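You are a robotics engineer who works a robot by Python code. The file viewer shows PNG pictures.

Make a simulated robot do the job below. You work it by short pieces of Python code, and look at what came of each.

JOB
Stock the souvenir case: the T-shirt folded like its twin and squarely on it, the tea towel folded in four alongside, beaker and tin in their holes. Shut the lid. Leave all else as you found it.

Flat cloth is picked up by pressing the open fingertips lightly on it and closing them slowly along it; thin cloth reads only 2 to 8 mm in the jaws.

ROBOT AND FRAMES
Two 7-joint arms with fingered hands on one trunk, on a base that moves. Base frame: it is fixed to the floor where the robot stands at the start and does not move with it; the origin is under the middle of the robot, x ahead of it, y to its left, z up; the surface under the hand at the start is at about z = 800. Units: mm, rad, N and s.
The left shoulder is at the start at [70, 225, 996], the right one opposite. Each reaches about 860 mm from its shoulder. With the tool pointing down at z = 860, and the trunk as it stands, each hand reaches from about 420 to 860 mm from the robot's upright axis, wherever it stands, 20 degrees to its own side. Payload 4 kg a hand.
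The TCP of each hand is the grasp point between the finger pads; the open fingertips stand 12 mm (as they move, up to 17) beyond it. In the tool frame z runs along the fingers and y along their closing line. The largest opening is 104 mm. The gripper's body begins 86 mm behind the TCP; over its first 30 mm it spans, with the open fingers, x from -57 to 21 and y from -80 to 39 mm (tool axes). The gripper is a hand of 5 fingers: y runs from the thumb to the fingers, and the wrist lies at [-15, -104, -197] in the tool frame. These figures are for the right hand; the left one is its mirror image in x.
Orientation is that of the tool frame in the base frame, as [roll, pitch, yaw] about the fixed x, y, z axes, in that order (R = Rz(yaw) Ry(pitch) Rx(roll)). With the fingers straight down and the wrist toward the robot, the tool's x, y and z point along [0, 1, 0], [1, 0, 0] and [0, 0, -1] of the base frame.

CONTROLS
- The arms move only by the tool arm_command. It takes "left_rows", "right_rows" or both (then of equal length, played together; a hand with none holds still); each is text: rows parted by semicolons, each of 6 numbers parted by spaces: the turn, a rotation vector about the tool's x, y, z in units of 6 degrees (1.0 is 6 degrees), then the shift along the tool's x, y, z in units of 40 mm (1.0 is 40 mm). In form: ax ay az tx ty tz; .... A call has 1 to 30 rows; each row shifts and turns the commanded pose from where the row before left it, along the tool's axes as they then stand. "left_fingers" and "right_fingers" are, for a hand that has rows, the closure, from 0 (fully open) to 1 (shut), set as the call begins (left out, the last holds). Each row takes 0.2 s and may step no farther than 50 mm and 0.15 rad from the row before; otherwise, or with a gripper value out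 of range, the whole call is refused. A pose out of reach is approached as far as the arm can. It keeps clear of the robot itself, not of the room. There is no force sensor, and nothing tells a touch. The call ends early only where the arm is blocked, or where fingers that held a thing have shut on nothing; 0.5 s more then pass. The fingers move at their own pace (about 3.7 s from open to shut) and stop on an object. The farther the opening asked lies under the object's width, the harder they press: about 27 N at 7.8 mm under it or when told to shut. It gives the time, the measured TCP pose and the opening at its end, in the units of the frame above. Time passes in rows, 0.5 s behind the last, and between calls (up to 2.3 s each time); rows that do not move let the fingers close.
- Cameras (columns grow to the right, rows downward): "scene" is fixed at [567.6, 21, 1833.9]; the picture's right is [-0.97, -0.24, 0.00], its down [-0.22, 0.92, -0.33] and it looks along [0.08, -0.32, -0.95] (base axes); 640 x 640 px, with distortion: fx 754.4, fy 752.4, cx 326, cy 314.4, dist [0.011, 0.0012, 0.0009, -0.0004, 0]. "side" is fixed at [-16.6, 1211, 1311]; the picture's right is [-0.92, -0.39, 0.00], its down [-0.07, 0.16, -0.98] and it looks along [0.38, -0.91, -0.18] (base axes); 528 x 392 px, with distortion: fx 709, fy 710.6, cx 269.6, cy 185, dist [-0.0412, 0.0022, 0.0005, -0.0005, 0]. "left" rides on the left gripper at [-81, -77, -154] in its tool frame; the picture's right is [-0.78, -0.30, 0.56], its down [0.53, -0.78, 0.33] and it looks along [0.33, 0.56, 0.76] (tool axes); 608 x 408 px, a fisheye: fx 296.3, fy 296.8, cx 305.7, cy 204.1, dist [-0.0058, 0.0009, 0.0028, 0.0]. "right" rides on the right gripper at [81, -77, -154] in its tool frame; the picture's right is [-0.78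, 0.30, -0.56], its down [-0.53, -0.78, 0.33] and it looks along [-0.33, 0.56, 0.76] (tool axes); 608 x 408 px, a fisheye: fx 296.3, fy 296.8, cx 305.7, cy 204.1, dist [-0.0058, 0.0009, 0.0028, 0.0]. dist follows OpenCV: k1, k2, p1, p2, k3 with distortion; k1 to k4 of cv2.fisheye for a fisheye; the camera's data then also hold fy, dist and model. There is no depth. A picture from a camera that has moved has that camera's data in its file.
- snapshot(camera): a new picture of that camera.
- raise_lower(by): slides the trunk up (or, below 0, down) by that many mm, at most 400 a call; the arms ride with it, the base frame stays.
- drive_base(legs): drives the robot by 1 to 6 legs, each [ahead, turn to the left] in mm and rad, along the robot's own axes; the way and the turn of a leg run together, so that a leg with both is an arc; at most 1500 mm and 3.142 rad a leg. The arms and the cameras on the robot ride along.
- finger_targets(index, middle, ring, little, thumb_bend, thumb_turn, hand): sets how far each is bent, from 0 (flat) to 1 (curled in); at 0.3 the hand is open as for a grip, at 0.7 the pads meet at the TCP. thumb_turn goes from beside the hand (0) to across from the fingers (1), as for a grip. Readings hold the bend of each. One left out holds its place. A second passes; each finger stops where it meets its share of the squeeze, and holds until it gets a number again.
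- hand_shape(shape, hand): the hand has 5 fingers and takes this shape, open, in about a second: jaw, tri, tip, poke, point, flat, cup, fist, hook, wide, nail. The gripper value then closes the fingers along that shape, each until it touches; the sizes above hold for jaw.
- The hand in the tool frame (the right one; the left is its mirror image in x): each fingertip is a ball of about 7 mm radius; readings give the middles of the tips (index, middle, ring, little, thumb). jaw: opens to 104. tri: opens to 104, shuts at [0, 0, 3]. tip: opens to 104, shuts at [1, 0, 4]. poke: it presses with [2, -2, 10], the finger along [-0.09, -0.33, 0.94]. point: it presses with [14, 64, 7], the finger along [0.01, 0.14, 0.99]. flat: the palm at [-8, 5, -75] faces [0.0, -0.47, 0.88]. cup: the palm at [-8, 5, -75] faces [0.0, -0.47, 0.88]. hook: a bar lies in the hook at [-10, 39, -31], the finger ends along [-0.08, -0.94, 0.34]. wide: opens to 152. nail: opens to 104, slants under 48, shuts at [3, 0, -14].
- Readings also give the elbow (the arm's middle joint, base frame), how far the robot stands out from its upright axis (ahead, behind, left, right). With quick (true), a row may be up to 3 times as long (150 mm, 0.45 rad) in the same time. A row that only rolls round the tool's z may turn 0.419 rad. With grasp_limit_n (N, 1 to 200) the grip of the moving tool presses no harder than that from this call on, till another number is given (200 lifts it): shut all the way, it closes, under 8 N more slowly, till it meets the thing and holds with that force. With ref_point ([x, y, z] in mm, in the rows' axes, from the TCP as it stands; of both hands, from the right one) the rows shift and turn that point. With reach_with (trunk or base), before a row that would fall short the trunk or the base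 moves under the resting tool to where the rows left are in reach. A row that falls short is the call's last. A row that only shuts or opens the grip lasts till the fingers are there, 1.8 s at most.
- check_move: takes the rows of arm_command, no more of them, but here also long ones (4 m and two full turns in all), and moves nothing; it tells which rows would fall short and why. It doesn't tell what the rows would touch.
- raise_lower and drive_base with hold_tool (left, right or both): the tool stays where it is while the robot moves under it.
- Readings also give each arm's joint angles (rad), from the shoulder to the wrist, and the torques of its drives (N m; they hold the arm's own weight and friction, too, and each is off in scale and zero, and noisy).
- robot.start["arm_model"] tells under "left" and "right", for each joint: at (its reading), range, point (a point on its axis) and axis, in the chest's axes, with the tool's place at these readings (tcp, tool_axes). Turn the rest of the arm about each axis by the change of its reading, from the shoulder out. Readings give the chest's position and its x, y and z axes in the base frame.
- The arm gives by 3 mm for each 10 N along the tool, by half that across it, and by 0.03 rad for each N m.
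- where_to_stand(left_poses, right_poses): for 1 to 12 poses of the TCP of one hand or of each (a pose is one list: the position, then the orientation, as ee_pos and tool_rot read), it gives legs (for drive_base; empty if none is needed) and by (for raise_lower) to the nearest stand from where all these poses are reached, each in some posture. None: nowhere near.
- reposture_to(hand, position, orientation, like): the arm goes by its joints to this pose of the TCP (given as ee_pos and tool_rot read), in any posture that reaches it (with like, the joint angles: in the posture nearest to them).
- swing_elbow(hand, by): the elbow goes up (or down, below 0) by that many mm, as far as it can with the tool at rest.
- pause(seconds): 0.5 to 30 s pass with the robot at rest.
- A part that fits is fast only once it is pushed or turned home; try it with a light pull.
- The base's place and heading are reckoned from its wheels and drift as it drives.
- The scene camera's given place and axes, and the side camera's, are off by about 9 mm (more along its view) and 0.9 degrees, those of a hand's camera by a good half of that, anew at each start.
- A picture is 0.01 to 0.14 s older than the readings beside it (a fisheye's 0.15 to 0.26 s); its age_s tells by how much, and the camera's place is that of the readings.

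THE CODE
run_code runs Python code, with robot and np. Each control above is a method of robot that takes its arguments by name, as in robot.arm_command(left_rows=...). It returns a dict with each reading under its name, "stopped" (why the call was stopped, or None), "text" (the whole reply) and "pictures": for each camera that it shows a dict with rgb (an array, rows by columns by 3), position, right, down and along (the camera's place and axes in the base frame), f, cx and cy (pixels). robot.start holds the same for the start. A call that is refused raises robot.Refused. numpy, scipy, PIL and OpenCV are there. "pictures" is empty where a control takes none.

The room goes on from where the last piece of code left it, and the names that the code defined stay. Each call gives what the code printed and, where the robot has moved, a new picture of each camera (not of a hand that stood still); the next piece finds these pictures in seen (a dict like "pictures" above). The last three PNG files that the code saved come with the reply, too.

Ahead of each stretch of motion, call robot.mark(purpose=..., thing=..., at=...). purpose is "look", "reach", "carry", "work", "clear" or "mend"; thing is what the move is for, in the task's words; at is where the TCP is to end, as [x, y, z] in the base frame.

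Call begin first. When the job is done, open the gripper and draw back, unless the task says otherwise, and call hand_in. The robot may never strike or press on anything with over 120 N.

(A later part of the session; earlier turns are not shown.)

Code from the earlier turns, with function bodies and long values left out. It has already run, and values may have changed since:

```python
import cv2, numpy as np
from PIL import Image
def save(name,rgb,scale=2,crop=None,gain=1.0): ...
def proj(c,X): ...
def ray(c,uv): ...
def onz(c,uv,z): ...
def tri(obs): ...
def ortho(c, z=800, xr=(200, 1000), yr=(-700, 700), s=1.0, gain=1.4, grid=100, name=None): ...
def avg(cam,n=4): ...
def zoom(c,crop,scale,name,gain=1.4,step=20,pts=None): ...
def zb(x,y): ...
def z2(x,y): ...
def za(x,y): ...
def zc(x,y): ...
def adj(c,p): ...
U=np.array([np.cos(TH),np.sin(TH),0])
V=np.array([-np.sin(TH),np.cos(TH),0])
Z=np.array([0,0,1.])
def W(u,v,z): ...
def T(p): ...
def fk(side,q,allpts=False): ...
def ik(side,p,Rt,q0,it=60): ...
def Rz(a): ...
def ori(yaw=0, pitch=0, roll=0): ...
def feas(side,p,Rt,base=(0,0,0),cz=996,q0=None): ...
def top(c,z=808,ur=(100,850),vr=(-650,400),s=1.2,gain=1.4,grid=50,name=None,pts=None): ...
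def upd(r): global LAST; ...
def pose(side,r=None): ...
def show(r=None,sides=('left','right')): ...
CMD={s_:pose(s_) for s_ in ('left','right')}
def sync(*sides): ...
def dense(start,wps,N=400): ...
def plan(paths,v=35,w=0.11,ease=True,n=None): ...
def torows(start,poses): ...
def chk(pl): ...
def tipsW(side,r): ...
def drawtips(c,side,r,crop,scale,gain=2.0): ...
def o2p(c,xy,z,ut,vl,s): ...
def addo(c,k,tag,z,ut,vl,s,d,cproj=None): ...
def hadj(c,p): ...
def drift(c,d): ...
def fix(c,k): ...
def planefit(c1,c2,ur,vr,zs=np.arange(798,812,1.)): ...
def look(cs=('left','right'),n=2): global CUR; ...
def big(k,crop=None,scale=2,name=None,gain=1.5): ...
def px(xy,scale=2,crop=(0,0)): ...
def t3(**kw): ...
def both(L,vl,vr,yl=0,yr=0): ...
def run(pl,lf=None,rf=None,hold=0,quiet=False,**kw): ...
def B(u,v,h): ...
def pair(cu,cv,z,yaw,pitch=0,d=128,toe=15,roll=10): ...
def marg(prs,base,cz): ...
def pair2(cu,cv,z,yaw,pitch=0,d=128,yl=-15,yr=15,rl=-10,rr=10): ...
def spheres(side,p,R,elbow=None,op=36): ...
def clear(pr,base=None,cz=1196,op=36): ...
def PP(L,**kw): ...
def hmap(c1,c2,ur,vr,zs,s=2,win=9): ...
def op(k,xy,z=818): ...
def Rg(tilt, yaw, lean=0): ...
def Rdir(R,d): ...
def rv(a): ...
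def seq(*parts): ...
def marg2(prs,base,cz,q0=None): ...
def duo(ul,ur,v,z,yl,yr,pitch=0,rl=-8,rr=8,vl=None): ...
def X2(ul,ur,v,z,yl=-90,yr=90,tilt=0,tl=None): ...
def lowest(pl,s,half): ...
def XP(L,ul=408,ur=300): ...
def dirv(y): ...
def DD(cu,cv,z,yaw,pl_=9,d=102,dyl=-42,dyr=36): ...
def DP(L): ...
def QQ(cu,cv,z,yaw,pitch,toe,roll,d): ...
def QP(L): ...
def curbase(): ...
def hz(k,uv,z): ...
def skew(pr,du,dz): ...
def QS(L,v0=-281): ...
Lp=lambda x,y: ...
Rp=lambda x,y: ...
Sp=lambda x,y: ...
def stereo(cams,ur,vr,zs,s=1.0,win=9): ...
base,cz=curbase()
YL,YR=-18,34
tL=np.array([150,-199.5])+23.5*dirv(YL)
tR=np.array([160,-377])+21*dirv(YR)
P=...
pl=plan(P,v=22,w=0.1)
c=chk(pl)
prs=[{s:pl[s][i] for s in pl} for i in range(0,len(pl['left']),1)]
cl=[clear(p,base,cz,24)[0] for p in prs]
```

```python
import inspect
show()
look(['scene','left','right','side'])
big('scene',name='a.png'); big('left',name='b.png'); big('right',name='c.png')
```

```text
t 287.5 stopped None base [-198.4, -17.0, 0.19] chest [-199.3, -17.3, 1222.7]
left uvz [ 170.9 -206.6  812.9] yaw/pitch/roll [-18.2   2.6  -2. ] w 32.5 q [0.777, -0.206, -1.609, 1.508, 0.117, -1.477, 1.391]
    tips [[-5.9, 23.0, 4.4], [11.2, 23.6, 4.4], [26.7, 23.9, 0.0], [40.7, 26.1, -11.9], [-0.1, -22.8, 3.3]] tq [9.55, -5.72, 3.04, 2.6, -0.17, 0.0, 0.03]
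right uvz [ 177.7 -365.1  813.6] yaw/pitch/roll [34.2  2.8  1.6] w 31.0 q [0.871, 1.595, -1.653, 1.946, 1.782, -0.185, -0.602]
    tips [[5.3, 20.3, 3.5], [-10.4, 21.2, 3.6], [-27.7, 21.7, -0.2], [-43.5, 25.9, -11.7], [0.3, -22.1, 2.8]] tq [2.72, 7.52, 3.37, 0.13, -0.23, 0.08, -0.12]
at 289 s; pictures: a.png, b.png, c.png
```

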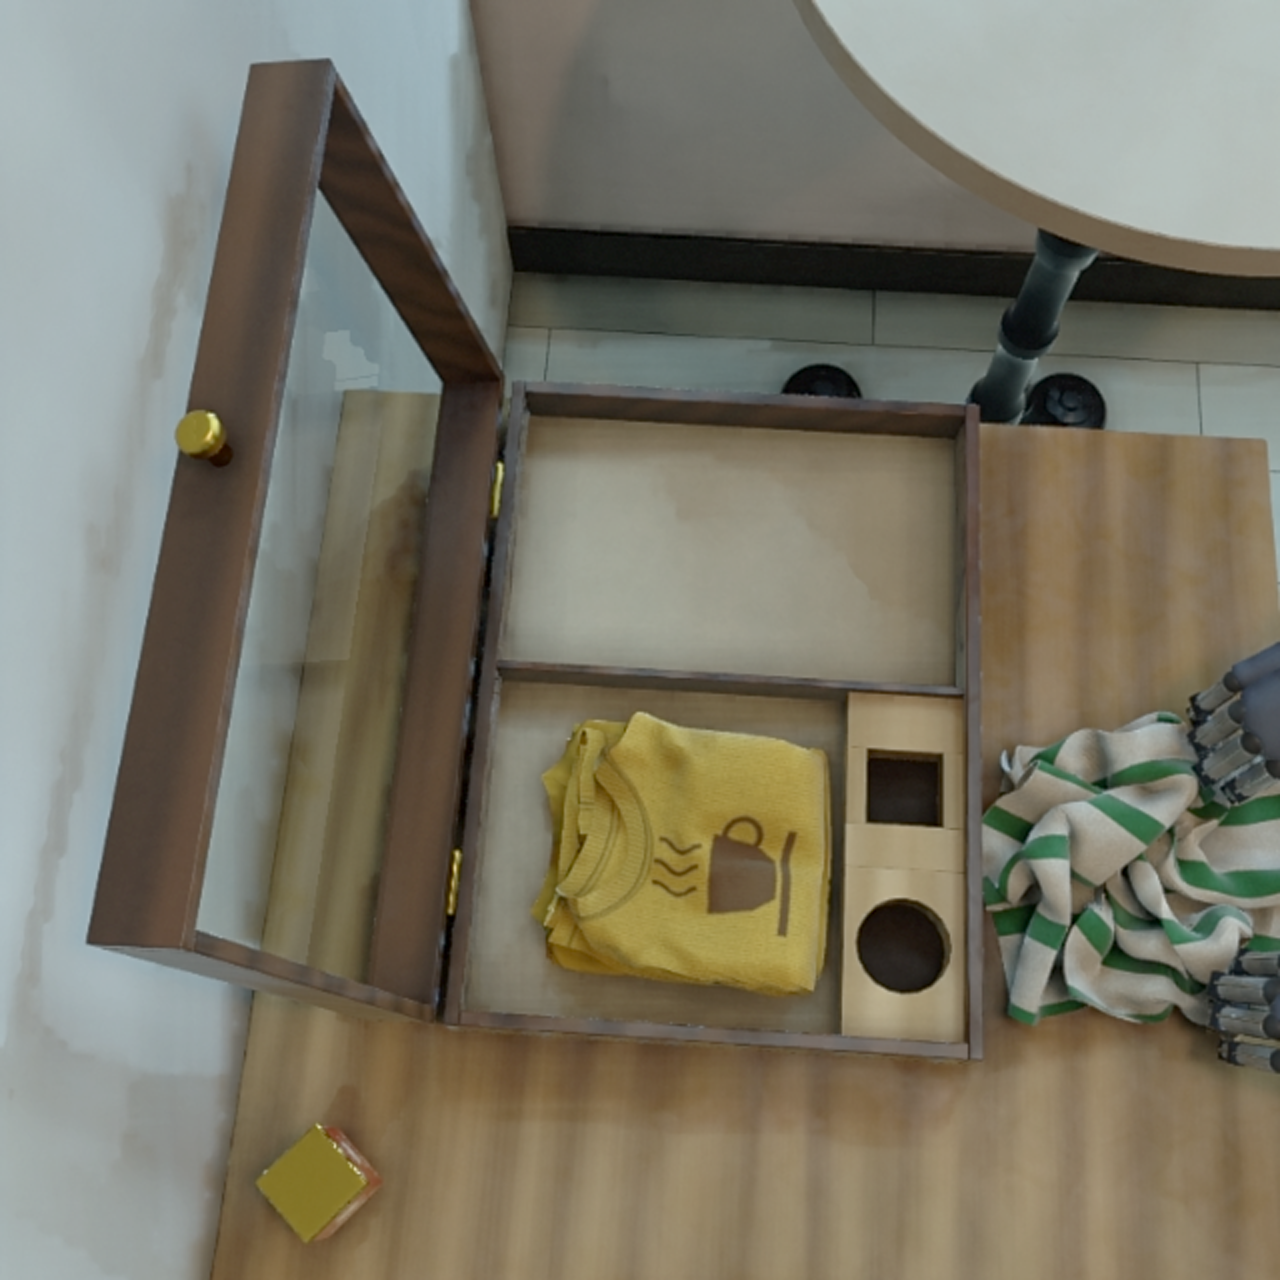

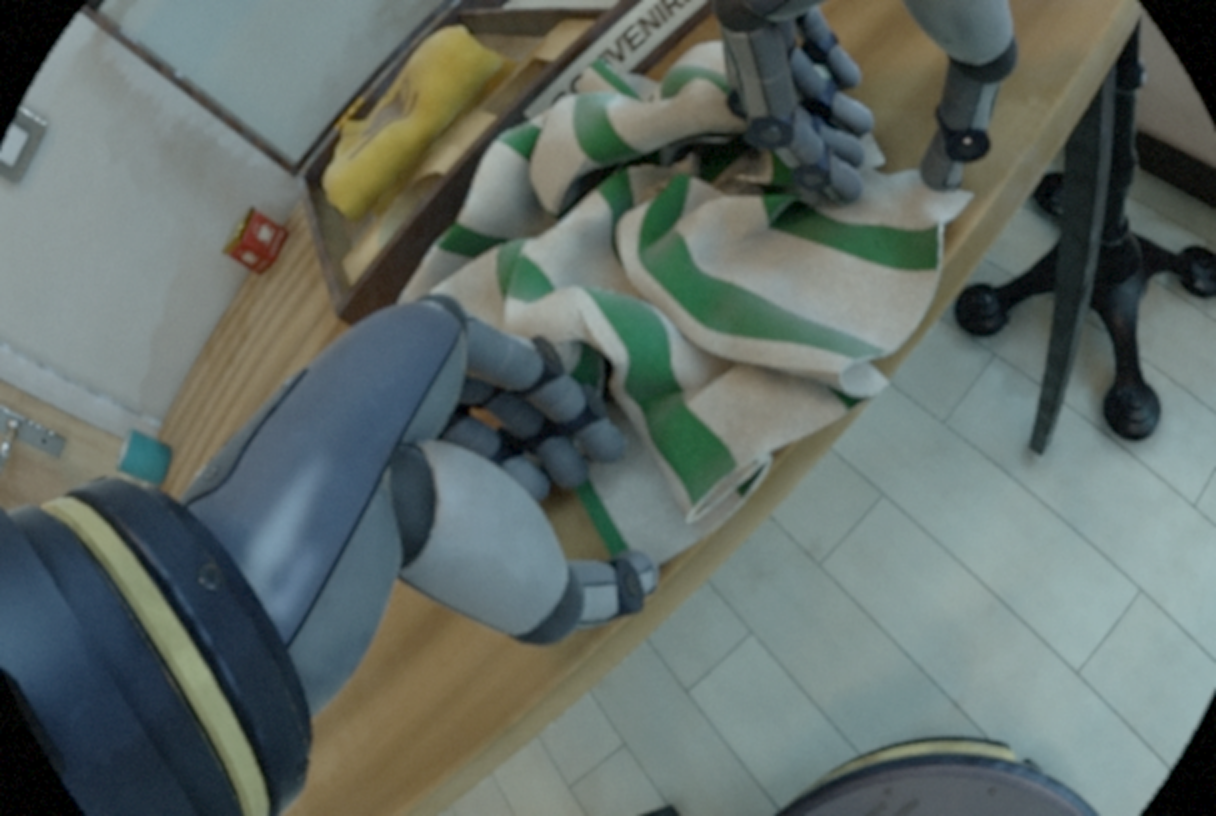

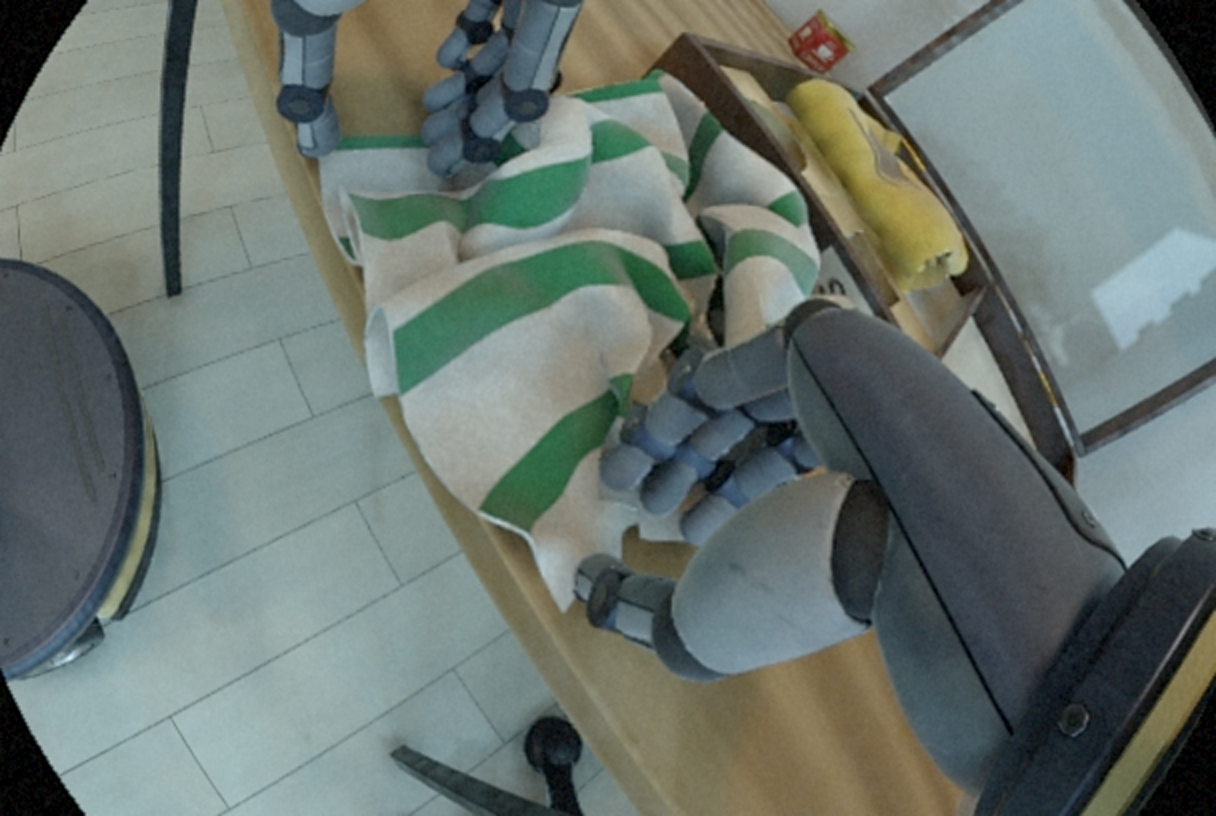

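```python
robot.mark(purpose='reach',thing='tea towel',at=list(map(float,CMD['left'][0])))
pl=plan({'left':[(CMD['left'][0]+12*dirv(YL),CMD['left'][1])],'right':[(CMD['right'][0]+12*dirv(YR),CMD['right'][1])]},n=7,ease=False)
print(chk(pl)[:200])
run(pl,lf=1,rf=1,hold=3)
look(['left','right'])
big('left',name='b.png'); big('right',name='c.png')
```

```text
Traceback (most recent call last):
  File "code136", line 2, in <module>
    pl=plan({'left':[(CMD['left'][0]+12*dirv(YL),CMD['left'][1])],'right':[(CMD['right'][0]+12*dirv(YR),CMD['right'][1])]},n=7,ease=False)
                      ~~~~~~~~~~~~~~^~~~~~~~~~~~
ValueError: operands could not be broadcast together with shapes (3,) (2,)
at 289 s; pictures: none, as the robot has not moved
```

```python
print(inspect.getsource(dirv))
def d3(y): a=np.radians(y); return np.cos(a)*U+np.sin(a)*V
print(d3(YL),d3(YR),CMD['left'][1][:,1],CMD['right'][1][:,1])
pl=plan({'left':[(CMD['left'][0]+12*d3(YL),CMD['left'][1])],'right':[(CMD['right'][0]+12*d3(YR),CMD['right'][1])]},n=7,ease=False)
t=chk(pl); print(t[:200])
if t.startswith('every row'):
    run(pl,lf=1,rf=1,hold=3)
    look(['left','right'])
    big('left',name='b.png'); big('right',name='c.png')
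```

```text
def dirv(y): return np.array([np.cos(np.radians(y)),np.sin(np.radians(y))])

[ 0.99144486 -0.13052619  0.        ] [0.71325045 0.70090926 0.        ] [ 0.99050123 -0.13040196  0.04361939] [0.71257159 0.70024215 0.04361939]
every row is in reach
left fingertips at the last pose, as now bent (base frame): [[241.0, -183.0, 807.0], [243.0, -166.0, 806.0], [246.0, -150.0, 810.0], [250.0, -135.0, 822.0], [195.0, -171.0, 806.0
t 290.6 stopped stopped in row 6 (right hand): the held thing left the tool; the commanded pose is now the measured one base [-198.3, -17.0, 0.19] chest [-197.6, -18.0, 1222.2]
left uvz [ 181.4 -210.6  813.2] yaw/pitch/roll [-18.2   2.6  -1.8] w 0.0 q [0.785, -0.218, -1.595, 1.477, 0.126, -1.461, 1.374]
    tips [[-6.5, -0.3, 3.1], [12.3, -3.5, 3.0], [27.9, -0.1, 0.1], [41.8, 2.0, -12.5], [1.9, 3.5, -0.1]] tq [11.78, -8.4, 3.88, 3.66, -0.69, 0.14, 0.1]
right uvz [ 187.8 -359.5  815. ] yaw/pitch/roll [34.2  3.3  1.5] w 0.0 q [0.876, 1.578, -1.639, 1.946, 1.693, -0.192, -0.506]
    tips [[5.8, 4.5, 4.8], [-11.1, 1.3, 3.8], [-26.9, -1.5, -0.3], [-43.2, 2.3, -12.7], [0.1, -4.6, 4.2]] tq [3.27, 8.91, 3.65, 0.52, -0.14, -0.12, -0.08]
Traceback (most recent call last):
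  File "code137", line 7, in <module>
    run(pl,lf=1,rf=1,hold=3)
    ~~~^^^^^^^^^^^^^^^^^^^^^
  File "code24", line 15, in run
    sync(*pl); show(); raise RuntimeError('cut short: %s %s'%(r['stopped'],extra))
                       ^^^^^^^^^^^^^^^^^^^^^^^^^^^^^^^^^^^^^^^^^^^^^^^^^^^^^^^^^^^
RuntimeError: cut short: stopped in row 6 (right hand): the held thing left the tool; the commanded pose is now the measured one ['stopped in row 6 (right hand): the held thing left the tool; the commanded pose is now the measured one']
at 291 s; pictures: scene, right, left, side
```

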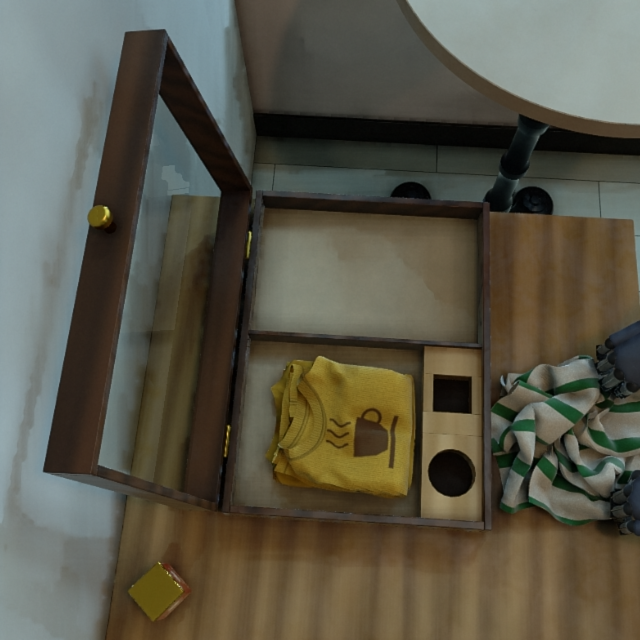

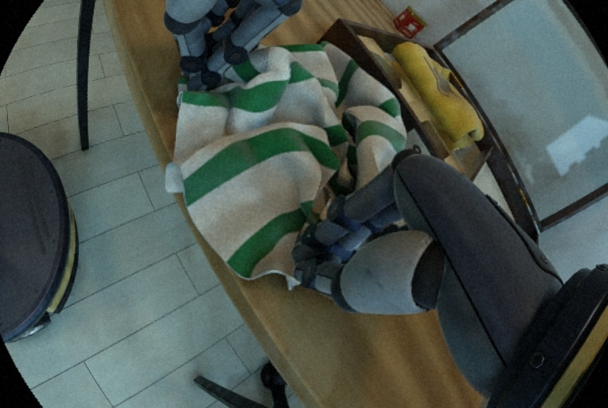

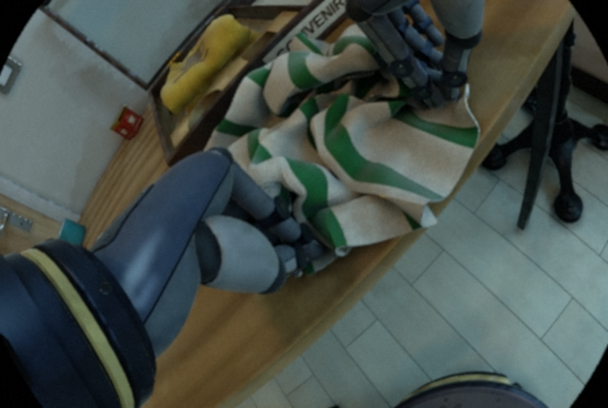

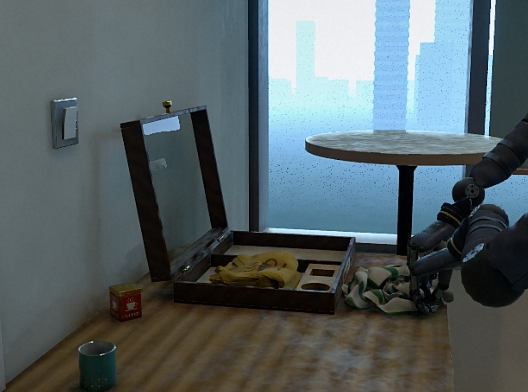

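```python
look(['left','right'],3)
zoom(CUR['left'],(230,170,400,310),6,'a.png'); zoom(CUR['left'],(360,30,510,160),7,'b.png'); zoom(CUR['right'],(150,0,400,320),4,'c.png')
print(LAST['text'])
```

```text
clock: 290.6
left_ee_pos: [216.7, -174.0, 813.2]
left_tool_rot: [3.096, 0.031, 1.435]
left_width: 0.0
left_shape: jaw
left_bend: [0.71, 0.72, 0.72, 0.72, 0.73, 1.0]
left_fingertips: [[-6.5, -0.3, 3.1], [12.3, -3.5, 3.0], [27.9, -0.1, 0.1], [41.8, 2.0, -12.5], [1.9, 3.5, -0.1]]
left_joint angles: [0.785, -0.218, -1.595, 1.477, 0.126, -1.461, 1.374]
left_joint torques: [11.78, -8.4, 3.88, 3.66, -0.69, 0.14, 0.1]
left_elbow: [66.0, 170.0, 997.0]
right_ee_pos: [250.2, -319.3, 815.0]
right_tool_rot: [3.084, -0.026, 2.352]
right_width: 0.0
right_shape: jaw
right_bend: [0.69, 0.71, 0.72, 0.72, 0.7, 1.0]
right_fingertips: [[5.8, 4.5, 4.8], [-11.1, 1.3, 3.8], [-26.9, -1.5, -0.3], [-43.2, 2.3, -12.7], [0.1, -4.6, 4.2]]
right_joint angles: [0.876, 1.578, -1.639, 1.946, 1.693, -0.192, -0.506]
right_joint torques: [3.27, 8.91, 3.65, 0.52, -0.14, -0.12, -0.08]
right_elbow: [-10.0, -547.0, 1210.0]
left joints allow a turn about the tool's z of: [2.094, 0.0]
right joints allow a turn about the tool's z of: [0.0, 0.0]
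trunk travel left (down, up): [-718.0, 222.0]
robot x, y, heading: [-198.3, -17.0, 0.19]
stands out: [430.0, 270.0, 310.0, 620.0]
chest position: [-197.6, -18.0, 1222.2]
chest axes: [[0.9816, 0.1907, 0.0003], [-0.1907, 0.9816, -0.0003], [-0.0003, 0.0002, 1.0]]
stopped in row 6 (right hand): the held thing left the tool; the commanded pose is now the measured one
at 293 s; pictures: a.png, b.png, c.png
```

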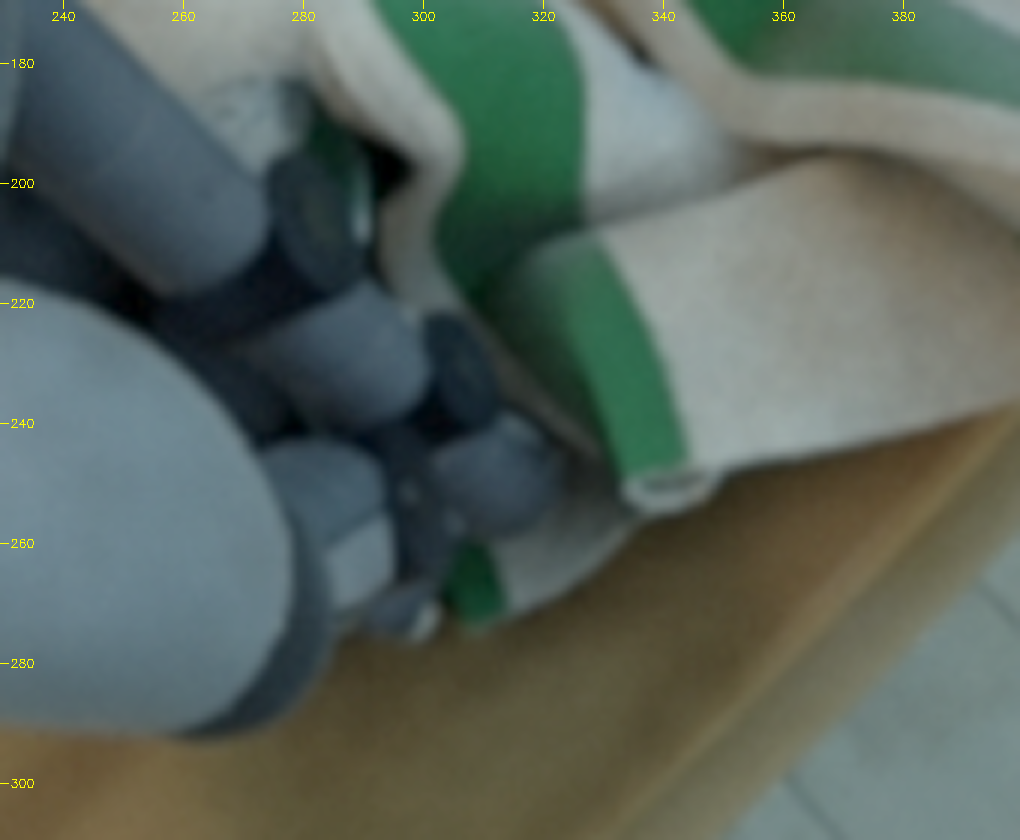

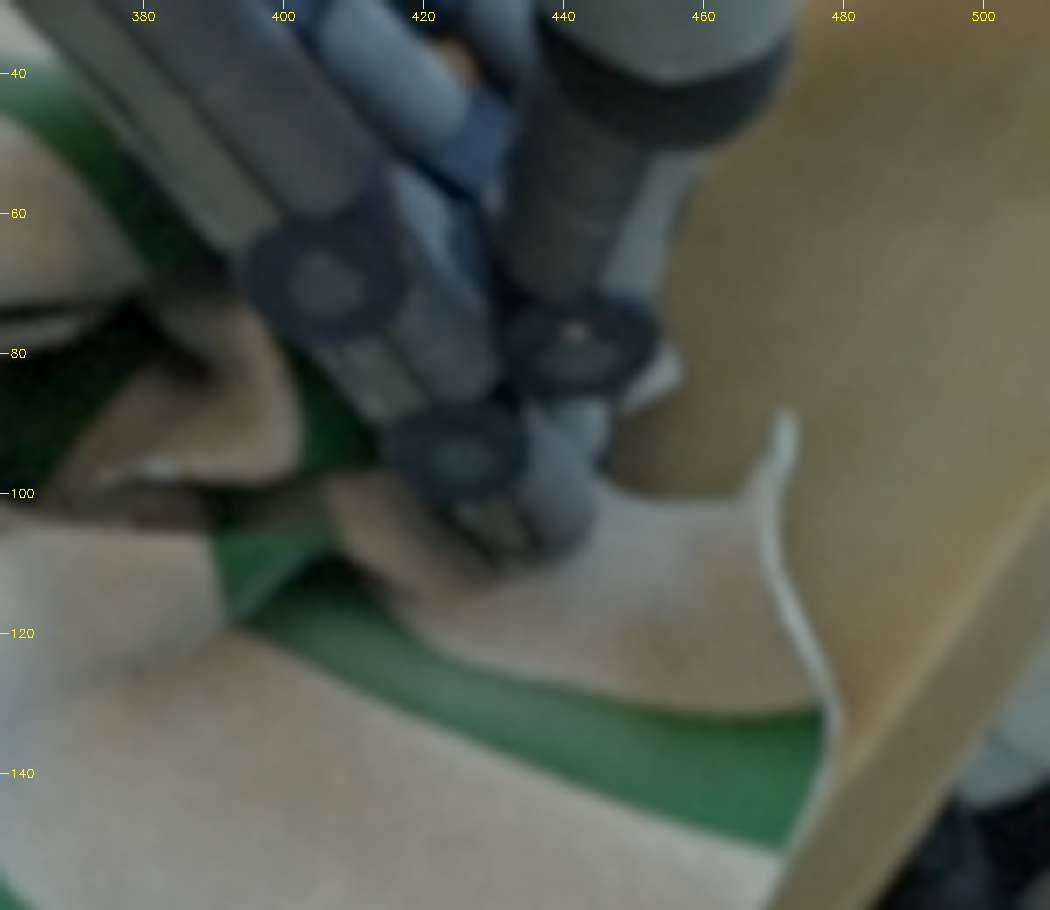

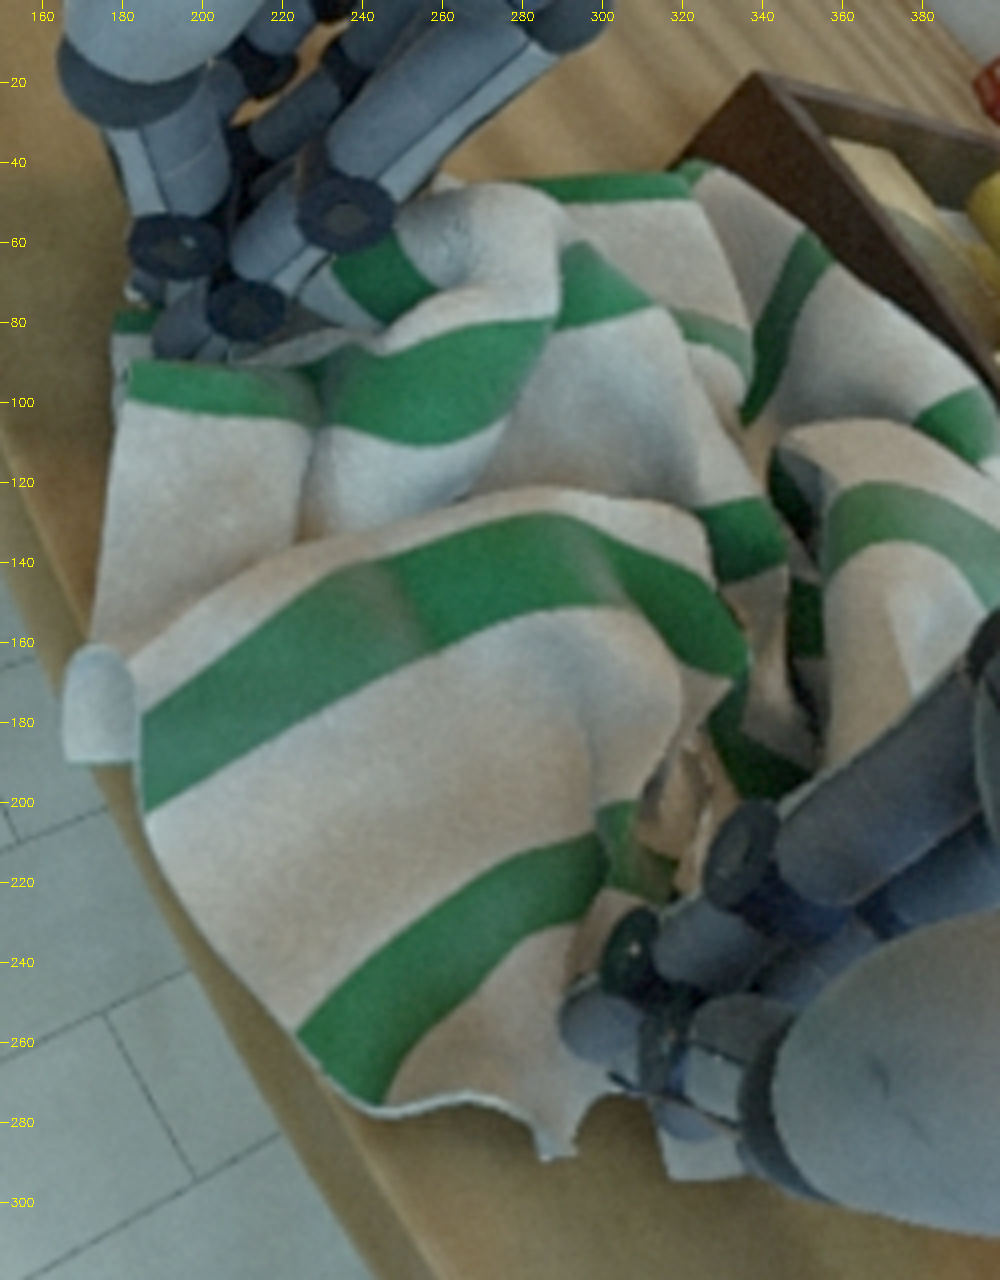

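```python
robot.mark(purpose='work',thing='tea towel',at=list(map(float,CMD['left'][0]+45*Z)))
pl=plan({s:[(CMD[s][0]+45*Z,CMD[s][1])] for s in ('left','right')},n=4)
t=chk(pl); print(t[:60])
if t.startswith('every row'):
    run(pl,lf=1,rf=1)
    look(['left','right'])
    big('left',name='b.png'); big('right',name='c.png')
```

```text
every row is in reach
left fingertips at the last pose, as n
t 295.0 stopped None base [-198.4, -17.0, 0.19] chest [-197.1, -18.4, 1222.4]
left uvz [ 181.2 -210.8  858.8] yaw/pitch/roll [-18.2   2.6  -1.8] w 0.0 q [0.827, -0.227, -1.531, 1.567, 0.164, -1.567, 1.332]
    tips [[-7.5, 5.5, 3.8], [11.4, 0.0, 3.7], [28.0, 2.3, 0.7], [42.1, 4.5, -11.8], [1.0, 2.9, -0.9]] tq [11.51, -7.27, 4.73, 2.94, -0.68, 0.26, 0.14]
right uvz [ 186.8 -360.2  857.9] yaw/pitch/roll [34.2  3.   1.6] w 0.0 q [0.916, 1.663, -1.569, 2.033, 1.677, -0.297, -0.447]
    tips [[6.6, 6.2, 5.4], [-11.0, 0.4, 2.9], [-27.2, 2.6, 0.1], [-42.3, 4.4, -11.4], [-0.6, -0.2, 1.2]] tq [4.83, 8.34, 6.04, 1.06, 0.16, 0.65, -0.07]
   err left [-0.1 -0.2  0.6] [-0. -0. -0.]
   err right [-1.  -0.6 -2.1] [-0.12  0.28  0.01]
at 295 s; pictures: scene, right, left, side, b.png, c.png
```

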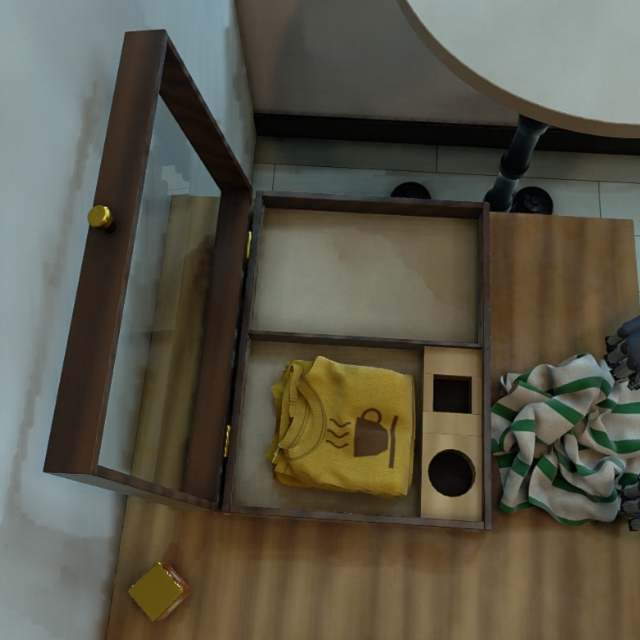

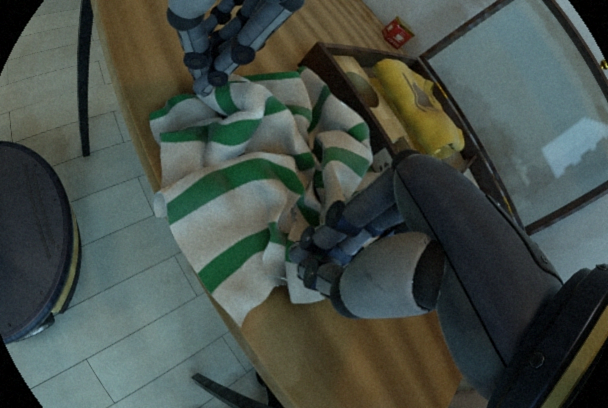

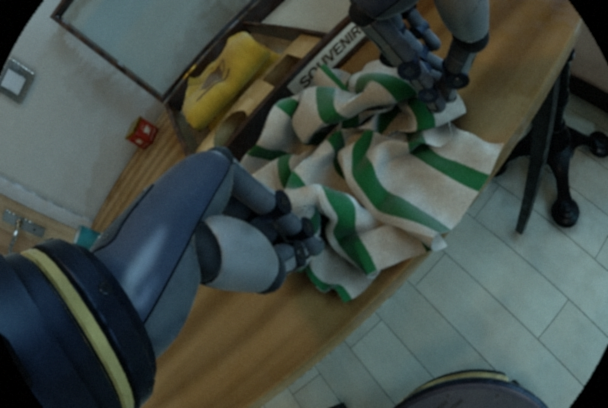

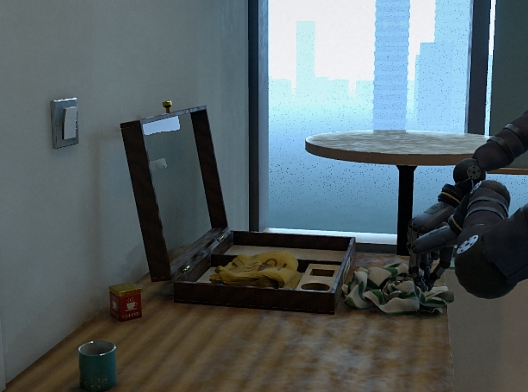

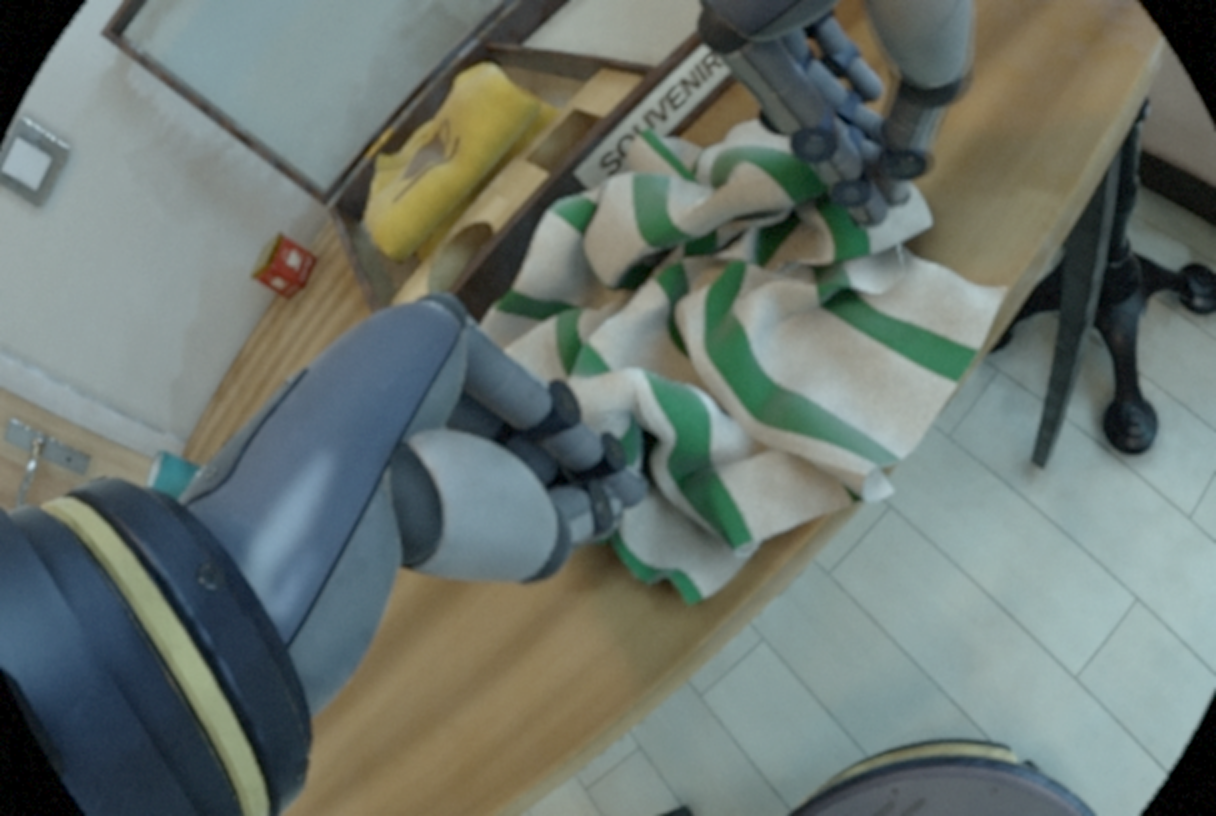

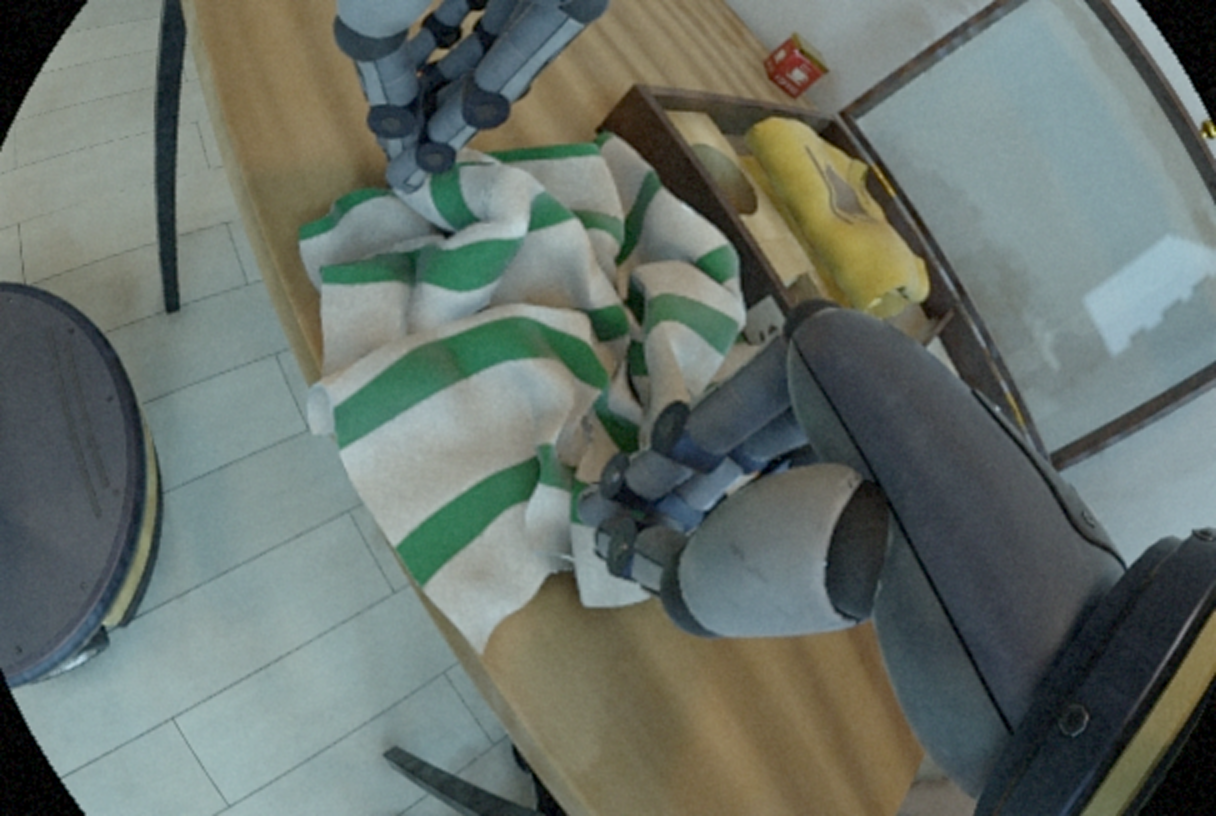

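```python
look(['left','right','scene'],4)
a=top(CUR['left'],805,(110,290),(-440,-160),s=3.5,grid=20); b=top(CUR['right'],805,(110,290),(-440,-160),s=3.5,grid=20)
Image.fromarray(np.vstack([a,b])).save('a.png')
zoom(CUR['left'],(270,50,520,320),4,'b.png'); zoom(CUR['right'],(135,60,385,340),4,'c.png')
```

```text
at 295 s; pictures: a.png, b.png, c.png
```

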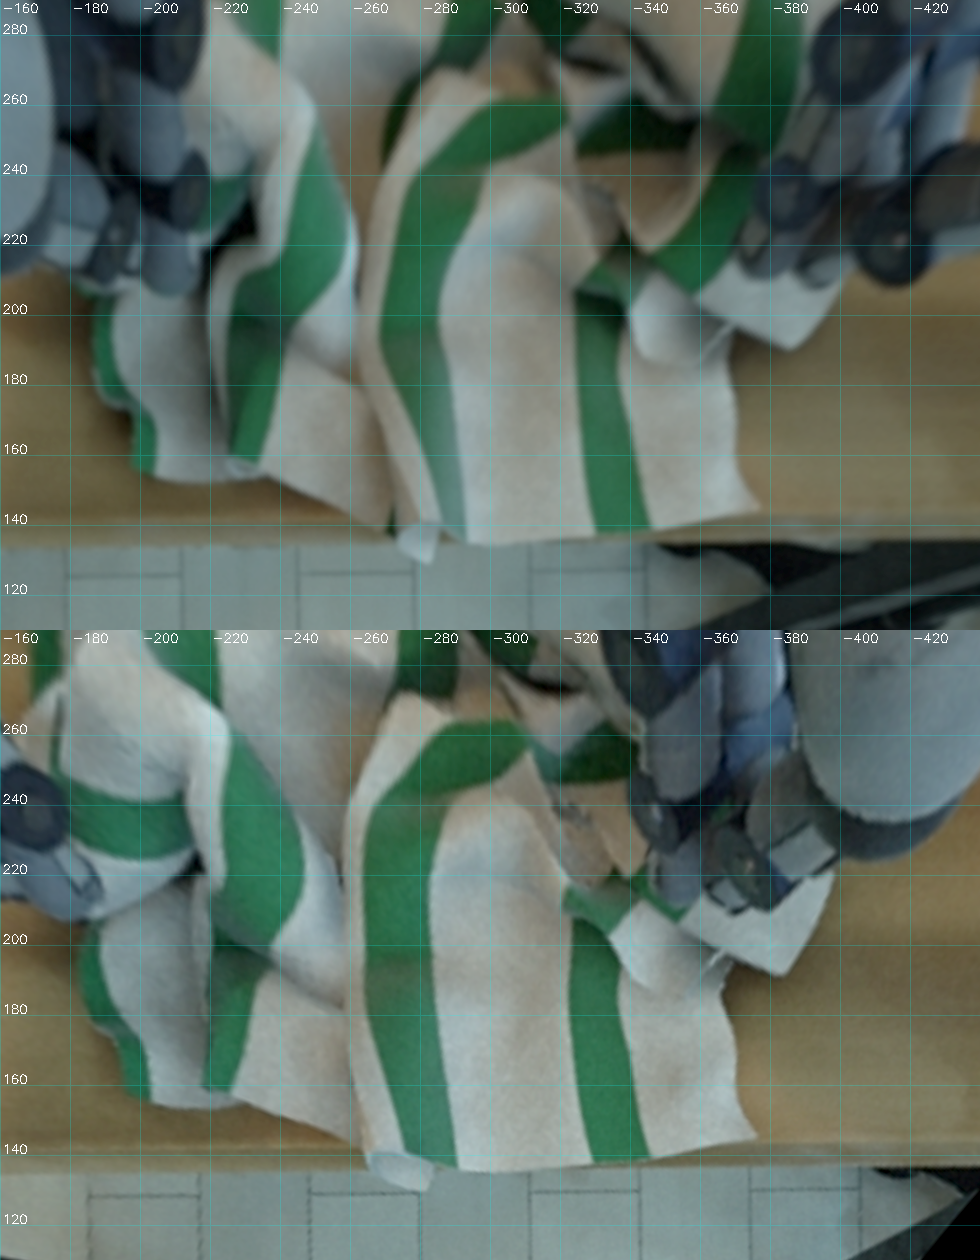

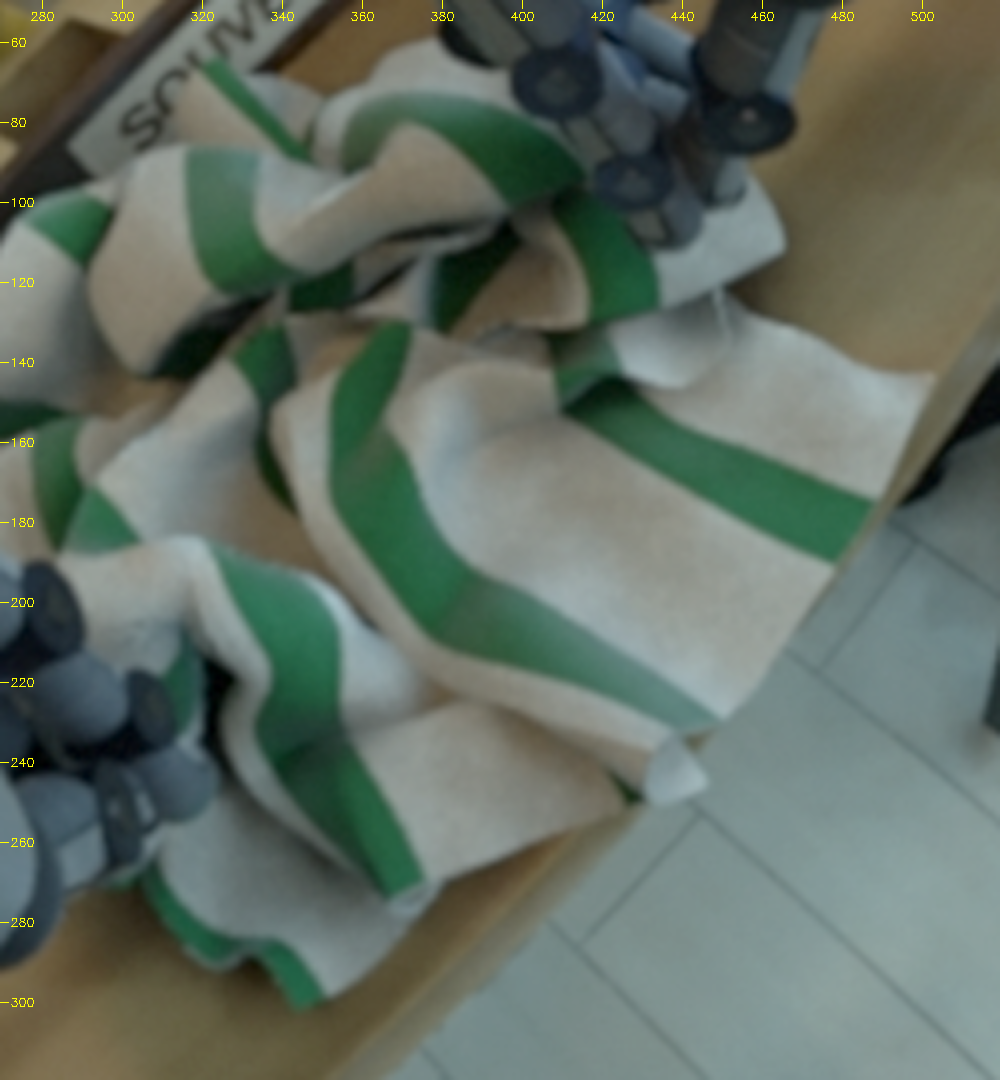

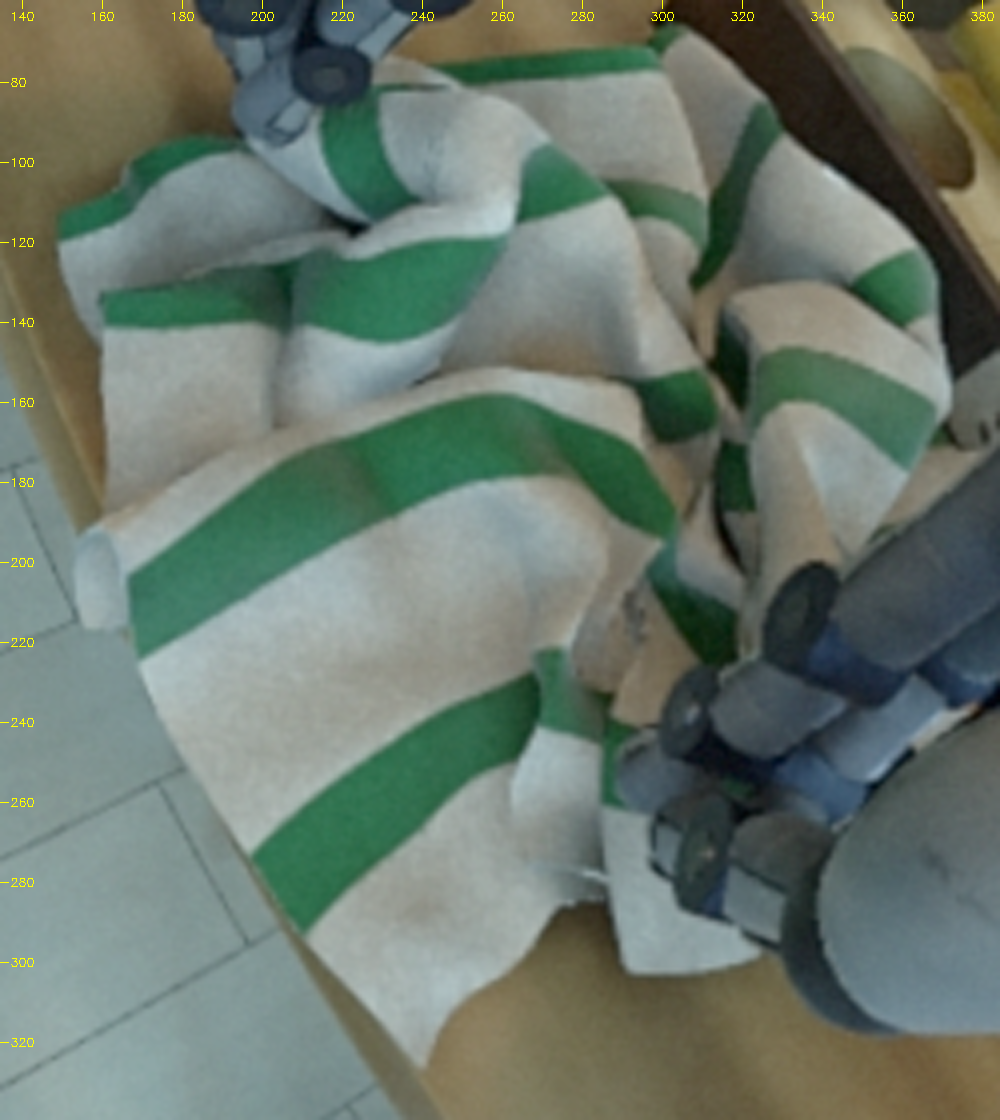

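```python
for k in ('left','right'): print(k,T(CUR[k]['position']).round(0))
def pz(xy,crop,s=4): return px(xy,s,crop)
Lc=(270,50); Rc=(135,60)
for nm,l,r in [('C1',(303,1010),(57,238)),('C3',(935,373),(428,1066)),('C4?',(786,245),(625,973)),('fold2 end',(390,895),(103,293)),('fold2 mid',(262,745),(298,262)),('pleat',(560,412),(538,680)),('pleat2',(625,378),(520,728)),('stripe4 end',(835,562),(252,862)),('stripe3 end',(722,720),(140,660))]:
    print(nm,t3(left=pz(l,Lc),right=pz(r,Rc)))
base,cz=curbase()
def pinch(thumb,yaw,half,z,pitch=2,roll=0): 
    c=np.array(thumb)+half*dirv(yaw); return (W(c[0],c[1],z),ori(yaw,pitch,roll))
for yl in (-6,0,5):
  for yr in (50,58):
    pr={'left':pinch((163,-208),yl,23,810,2,-2),'right':pinch((152,-364),yr,25,810,2,2)}
    print(yl,yr,marg([pr],base,cz).round(2),clear(pr,base,cz,25))
```

```text
left [  69. -257. 1017.]
right [  77. -340. 1003.]
C1 (array([ 159., -196.,  797.]), [0.3, 0.3])
C3 (array([ 145., -376.,  808.]), [0.7, 0.7])
C4? (array([ 185., -381.,  815.]), [0.0, 0.0])
fold2 end (array([ 152., -229.,  824.]), [0.1, 0.1])
fold2 mid (array([ 197., -229.,  819.]), [0.4, 0.4])
pleat (array([ 210., -325.,  801.]), [0.3, 0.3])
pleat2 (array([ 190., -333.,  820.]), [0.8, 0.8])
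stripe4 end (array([ 138., -331.,  806.]), [0.1, 0.1])
stripe3 end (array([ 134., -292.,  811.]), [0.6, 0.6])
-6 50 [0.11 0.61] (37, 0, 0)
-6 58 [0.11 0.65] (49, 0, 0)
0 50 [0.08 0.61] (35, 0, 0)
0 58 [0.08 0.65] (46, 0, 0)
5 50 [0.06 0.61] (35, 0, 0)
5 58 [0.06 0.65] (45, 0, 0)
at 295 s; pictures: none, as the robot has not moved
```

```python
YL,YR=-3,57
pL=lambda z,du=0:pinch((163+du,-208.5),YL,23,z,2,-2); pR=lambda z:pinch((152,-363),YR,25,z,2,2)
robot.mark(purpose='mend',thing='tea towel',at=list(map(float,pL(810)[0])))
pl=seq(({'left':[pL(829,-8)],'right':[pR(836)]},dict(n=4,ease=False)),({'left':[pL(823)],'right':[pR(825)]},dict(n=3,ease=False)))
t=chk(pl); print(t[:60])
if t.startswith('every row'):
    run(pl,lf=0.68,rf=0.65)
    look(['left','right'],3)
    tp=[T(p) for s in ('left','right') for p in tipsW(s,LAST)]
    print(np.round(tp))
    a=top(CUR['left'],805,(110,290),(-440,-160),s=3.5,grid=20,pts=tp); b=top(CUR['right'],805,(110,290),(-440,-160),s=3.5,grid=20,pts=tp)
    Image.fromarray(np.vstack([a,b])).save('a.png'); big('left',name='b.png'); big('right',name='c.png')
```

```text
left hand would fall short: row 4 (row 4: the arm would meet
at 295 s; pictures: scene, side
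```

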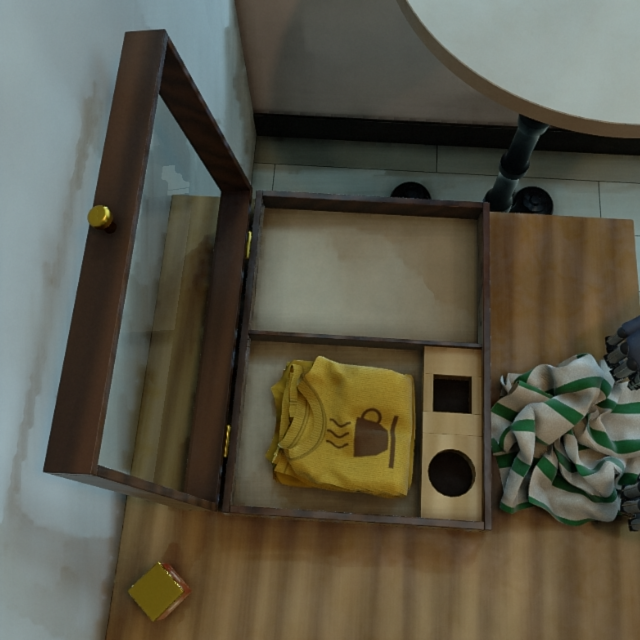

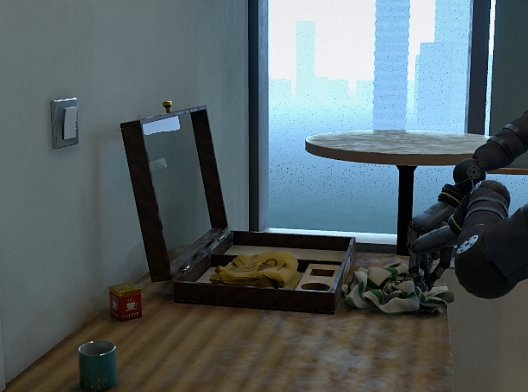

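```python
print(t[:400])
for yl,rl,pt in [(-3,-6,2),(-8,-2,2),(-8,-6,2),(-12,-2,2),(-12,-5,2),(-3,-10,2)]:
    pL=lambda z,du=0:pinch((163+du,-208),yl,23,z,pt,rl)
    pl=seq(({'left':[pL(829,-6)],'right':[pR(836)]},dict(n=4,ease=False)),({'left':[pL(823)],'right':[pR(825)]},dict(n=3,ease=False)),({'left':[pL(810)],'right':[pR(810)]},dict(n=2,ease=False)))
    print(yl,rl,pt,chk(pl)[:150].replace('\n',' '))
```

```text
left hand would fall short: row 4 (row 4: the arm would meet the robot's body; short by 8.0 mm and 0.07 rad; the last pose is in reach with the trunk moved by -100.0 mm; with reach_with the robot looks for a place from which the rows are in reach)
left fingertips at the last pose, as now bent (base frame): [[226.0, -181.0, 820.0], [220.0, -162.0, 820.0], [220.0, -145.0, 822.0], [220.0, -130.0, 834
-3 -6 2 every row is in reach left fingertips at the last pose, as now bent (base frame): [[226.0, -180.0, 808.0], [219.0, -162.0, 806.0], [220.0, -145.0, 808
-8 -2 2 every row is in reach left fingertips at the last pose, as now bent (base frame): [[225.0, -182.0, 807.0], [221.0, -164.0, 807.0], [223.0, -146.0, 809
-8 -6 2 every row is in reach left fingertips at the last pose, as now bent (base frame): [[225.0, -183.0, 807.0], [220.0, -164.0, 806.0], [223.0, -146.0, 807
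-12 -2 2 every row is in reach left fingertips at the last pose, as now bent (base frame): [[225.0, -184.0, 807.0], [221.0, -165.0, 807.0], [225.0, -148.0, 809
-12 -5 2 every row is in reach left fingertips at the last pose, as now bent (base frame): [[225.0, -184.0, 807.0], [221.0, -165.0, 806.0], [225.0, -148.0, 808
-3 -10 2 every row is in reach left fingertips at the last pose, as now bent (base frame): [[226.0, -181.0, 808.0], [219.0, -162.0, 806.0], [220.0, -145.0, 806
at 295 s; pictures: scene, side
```

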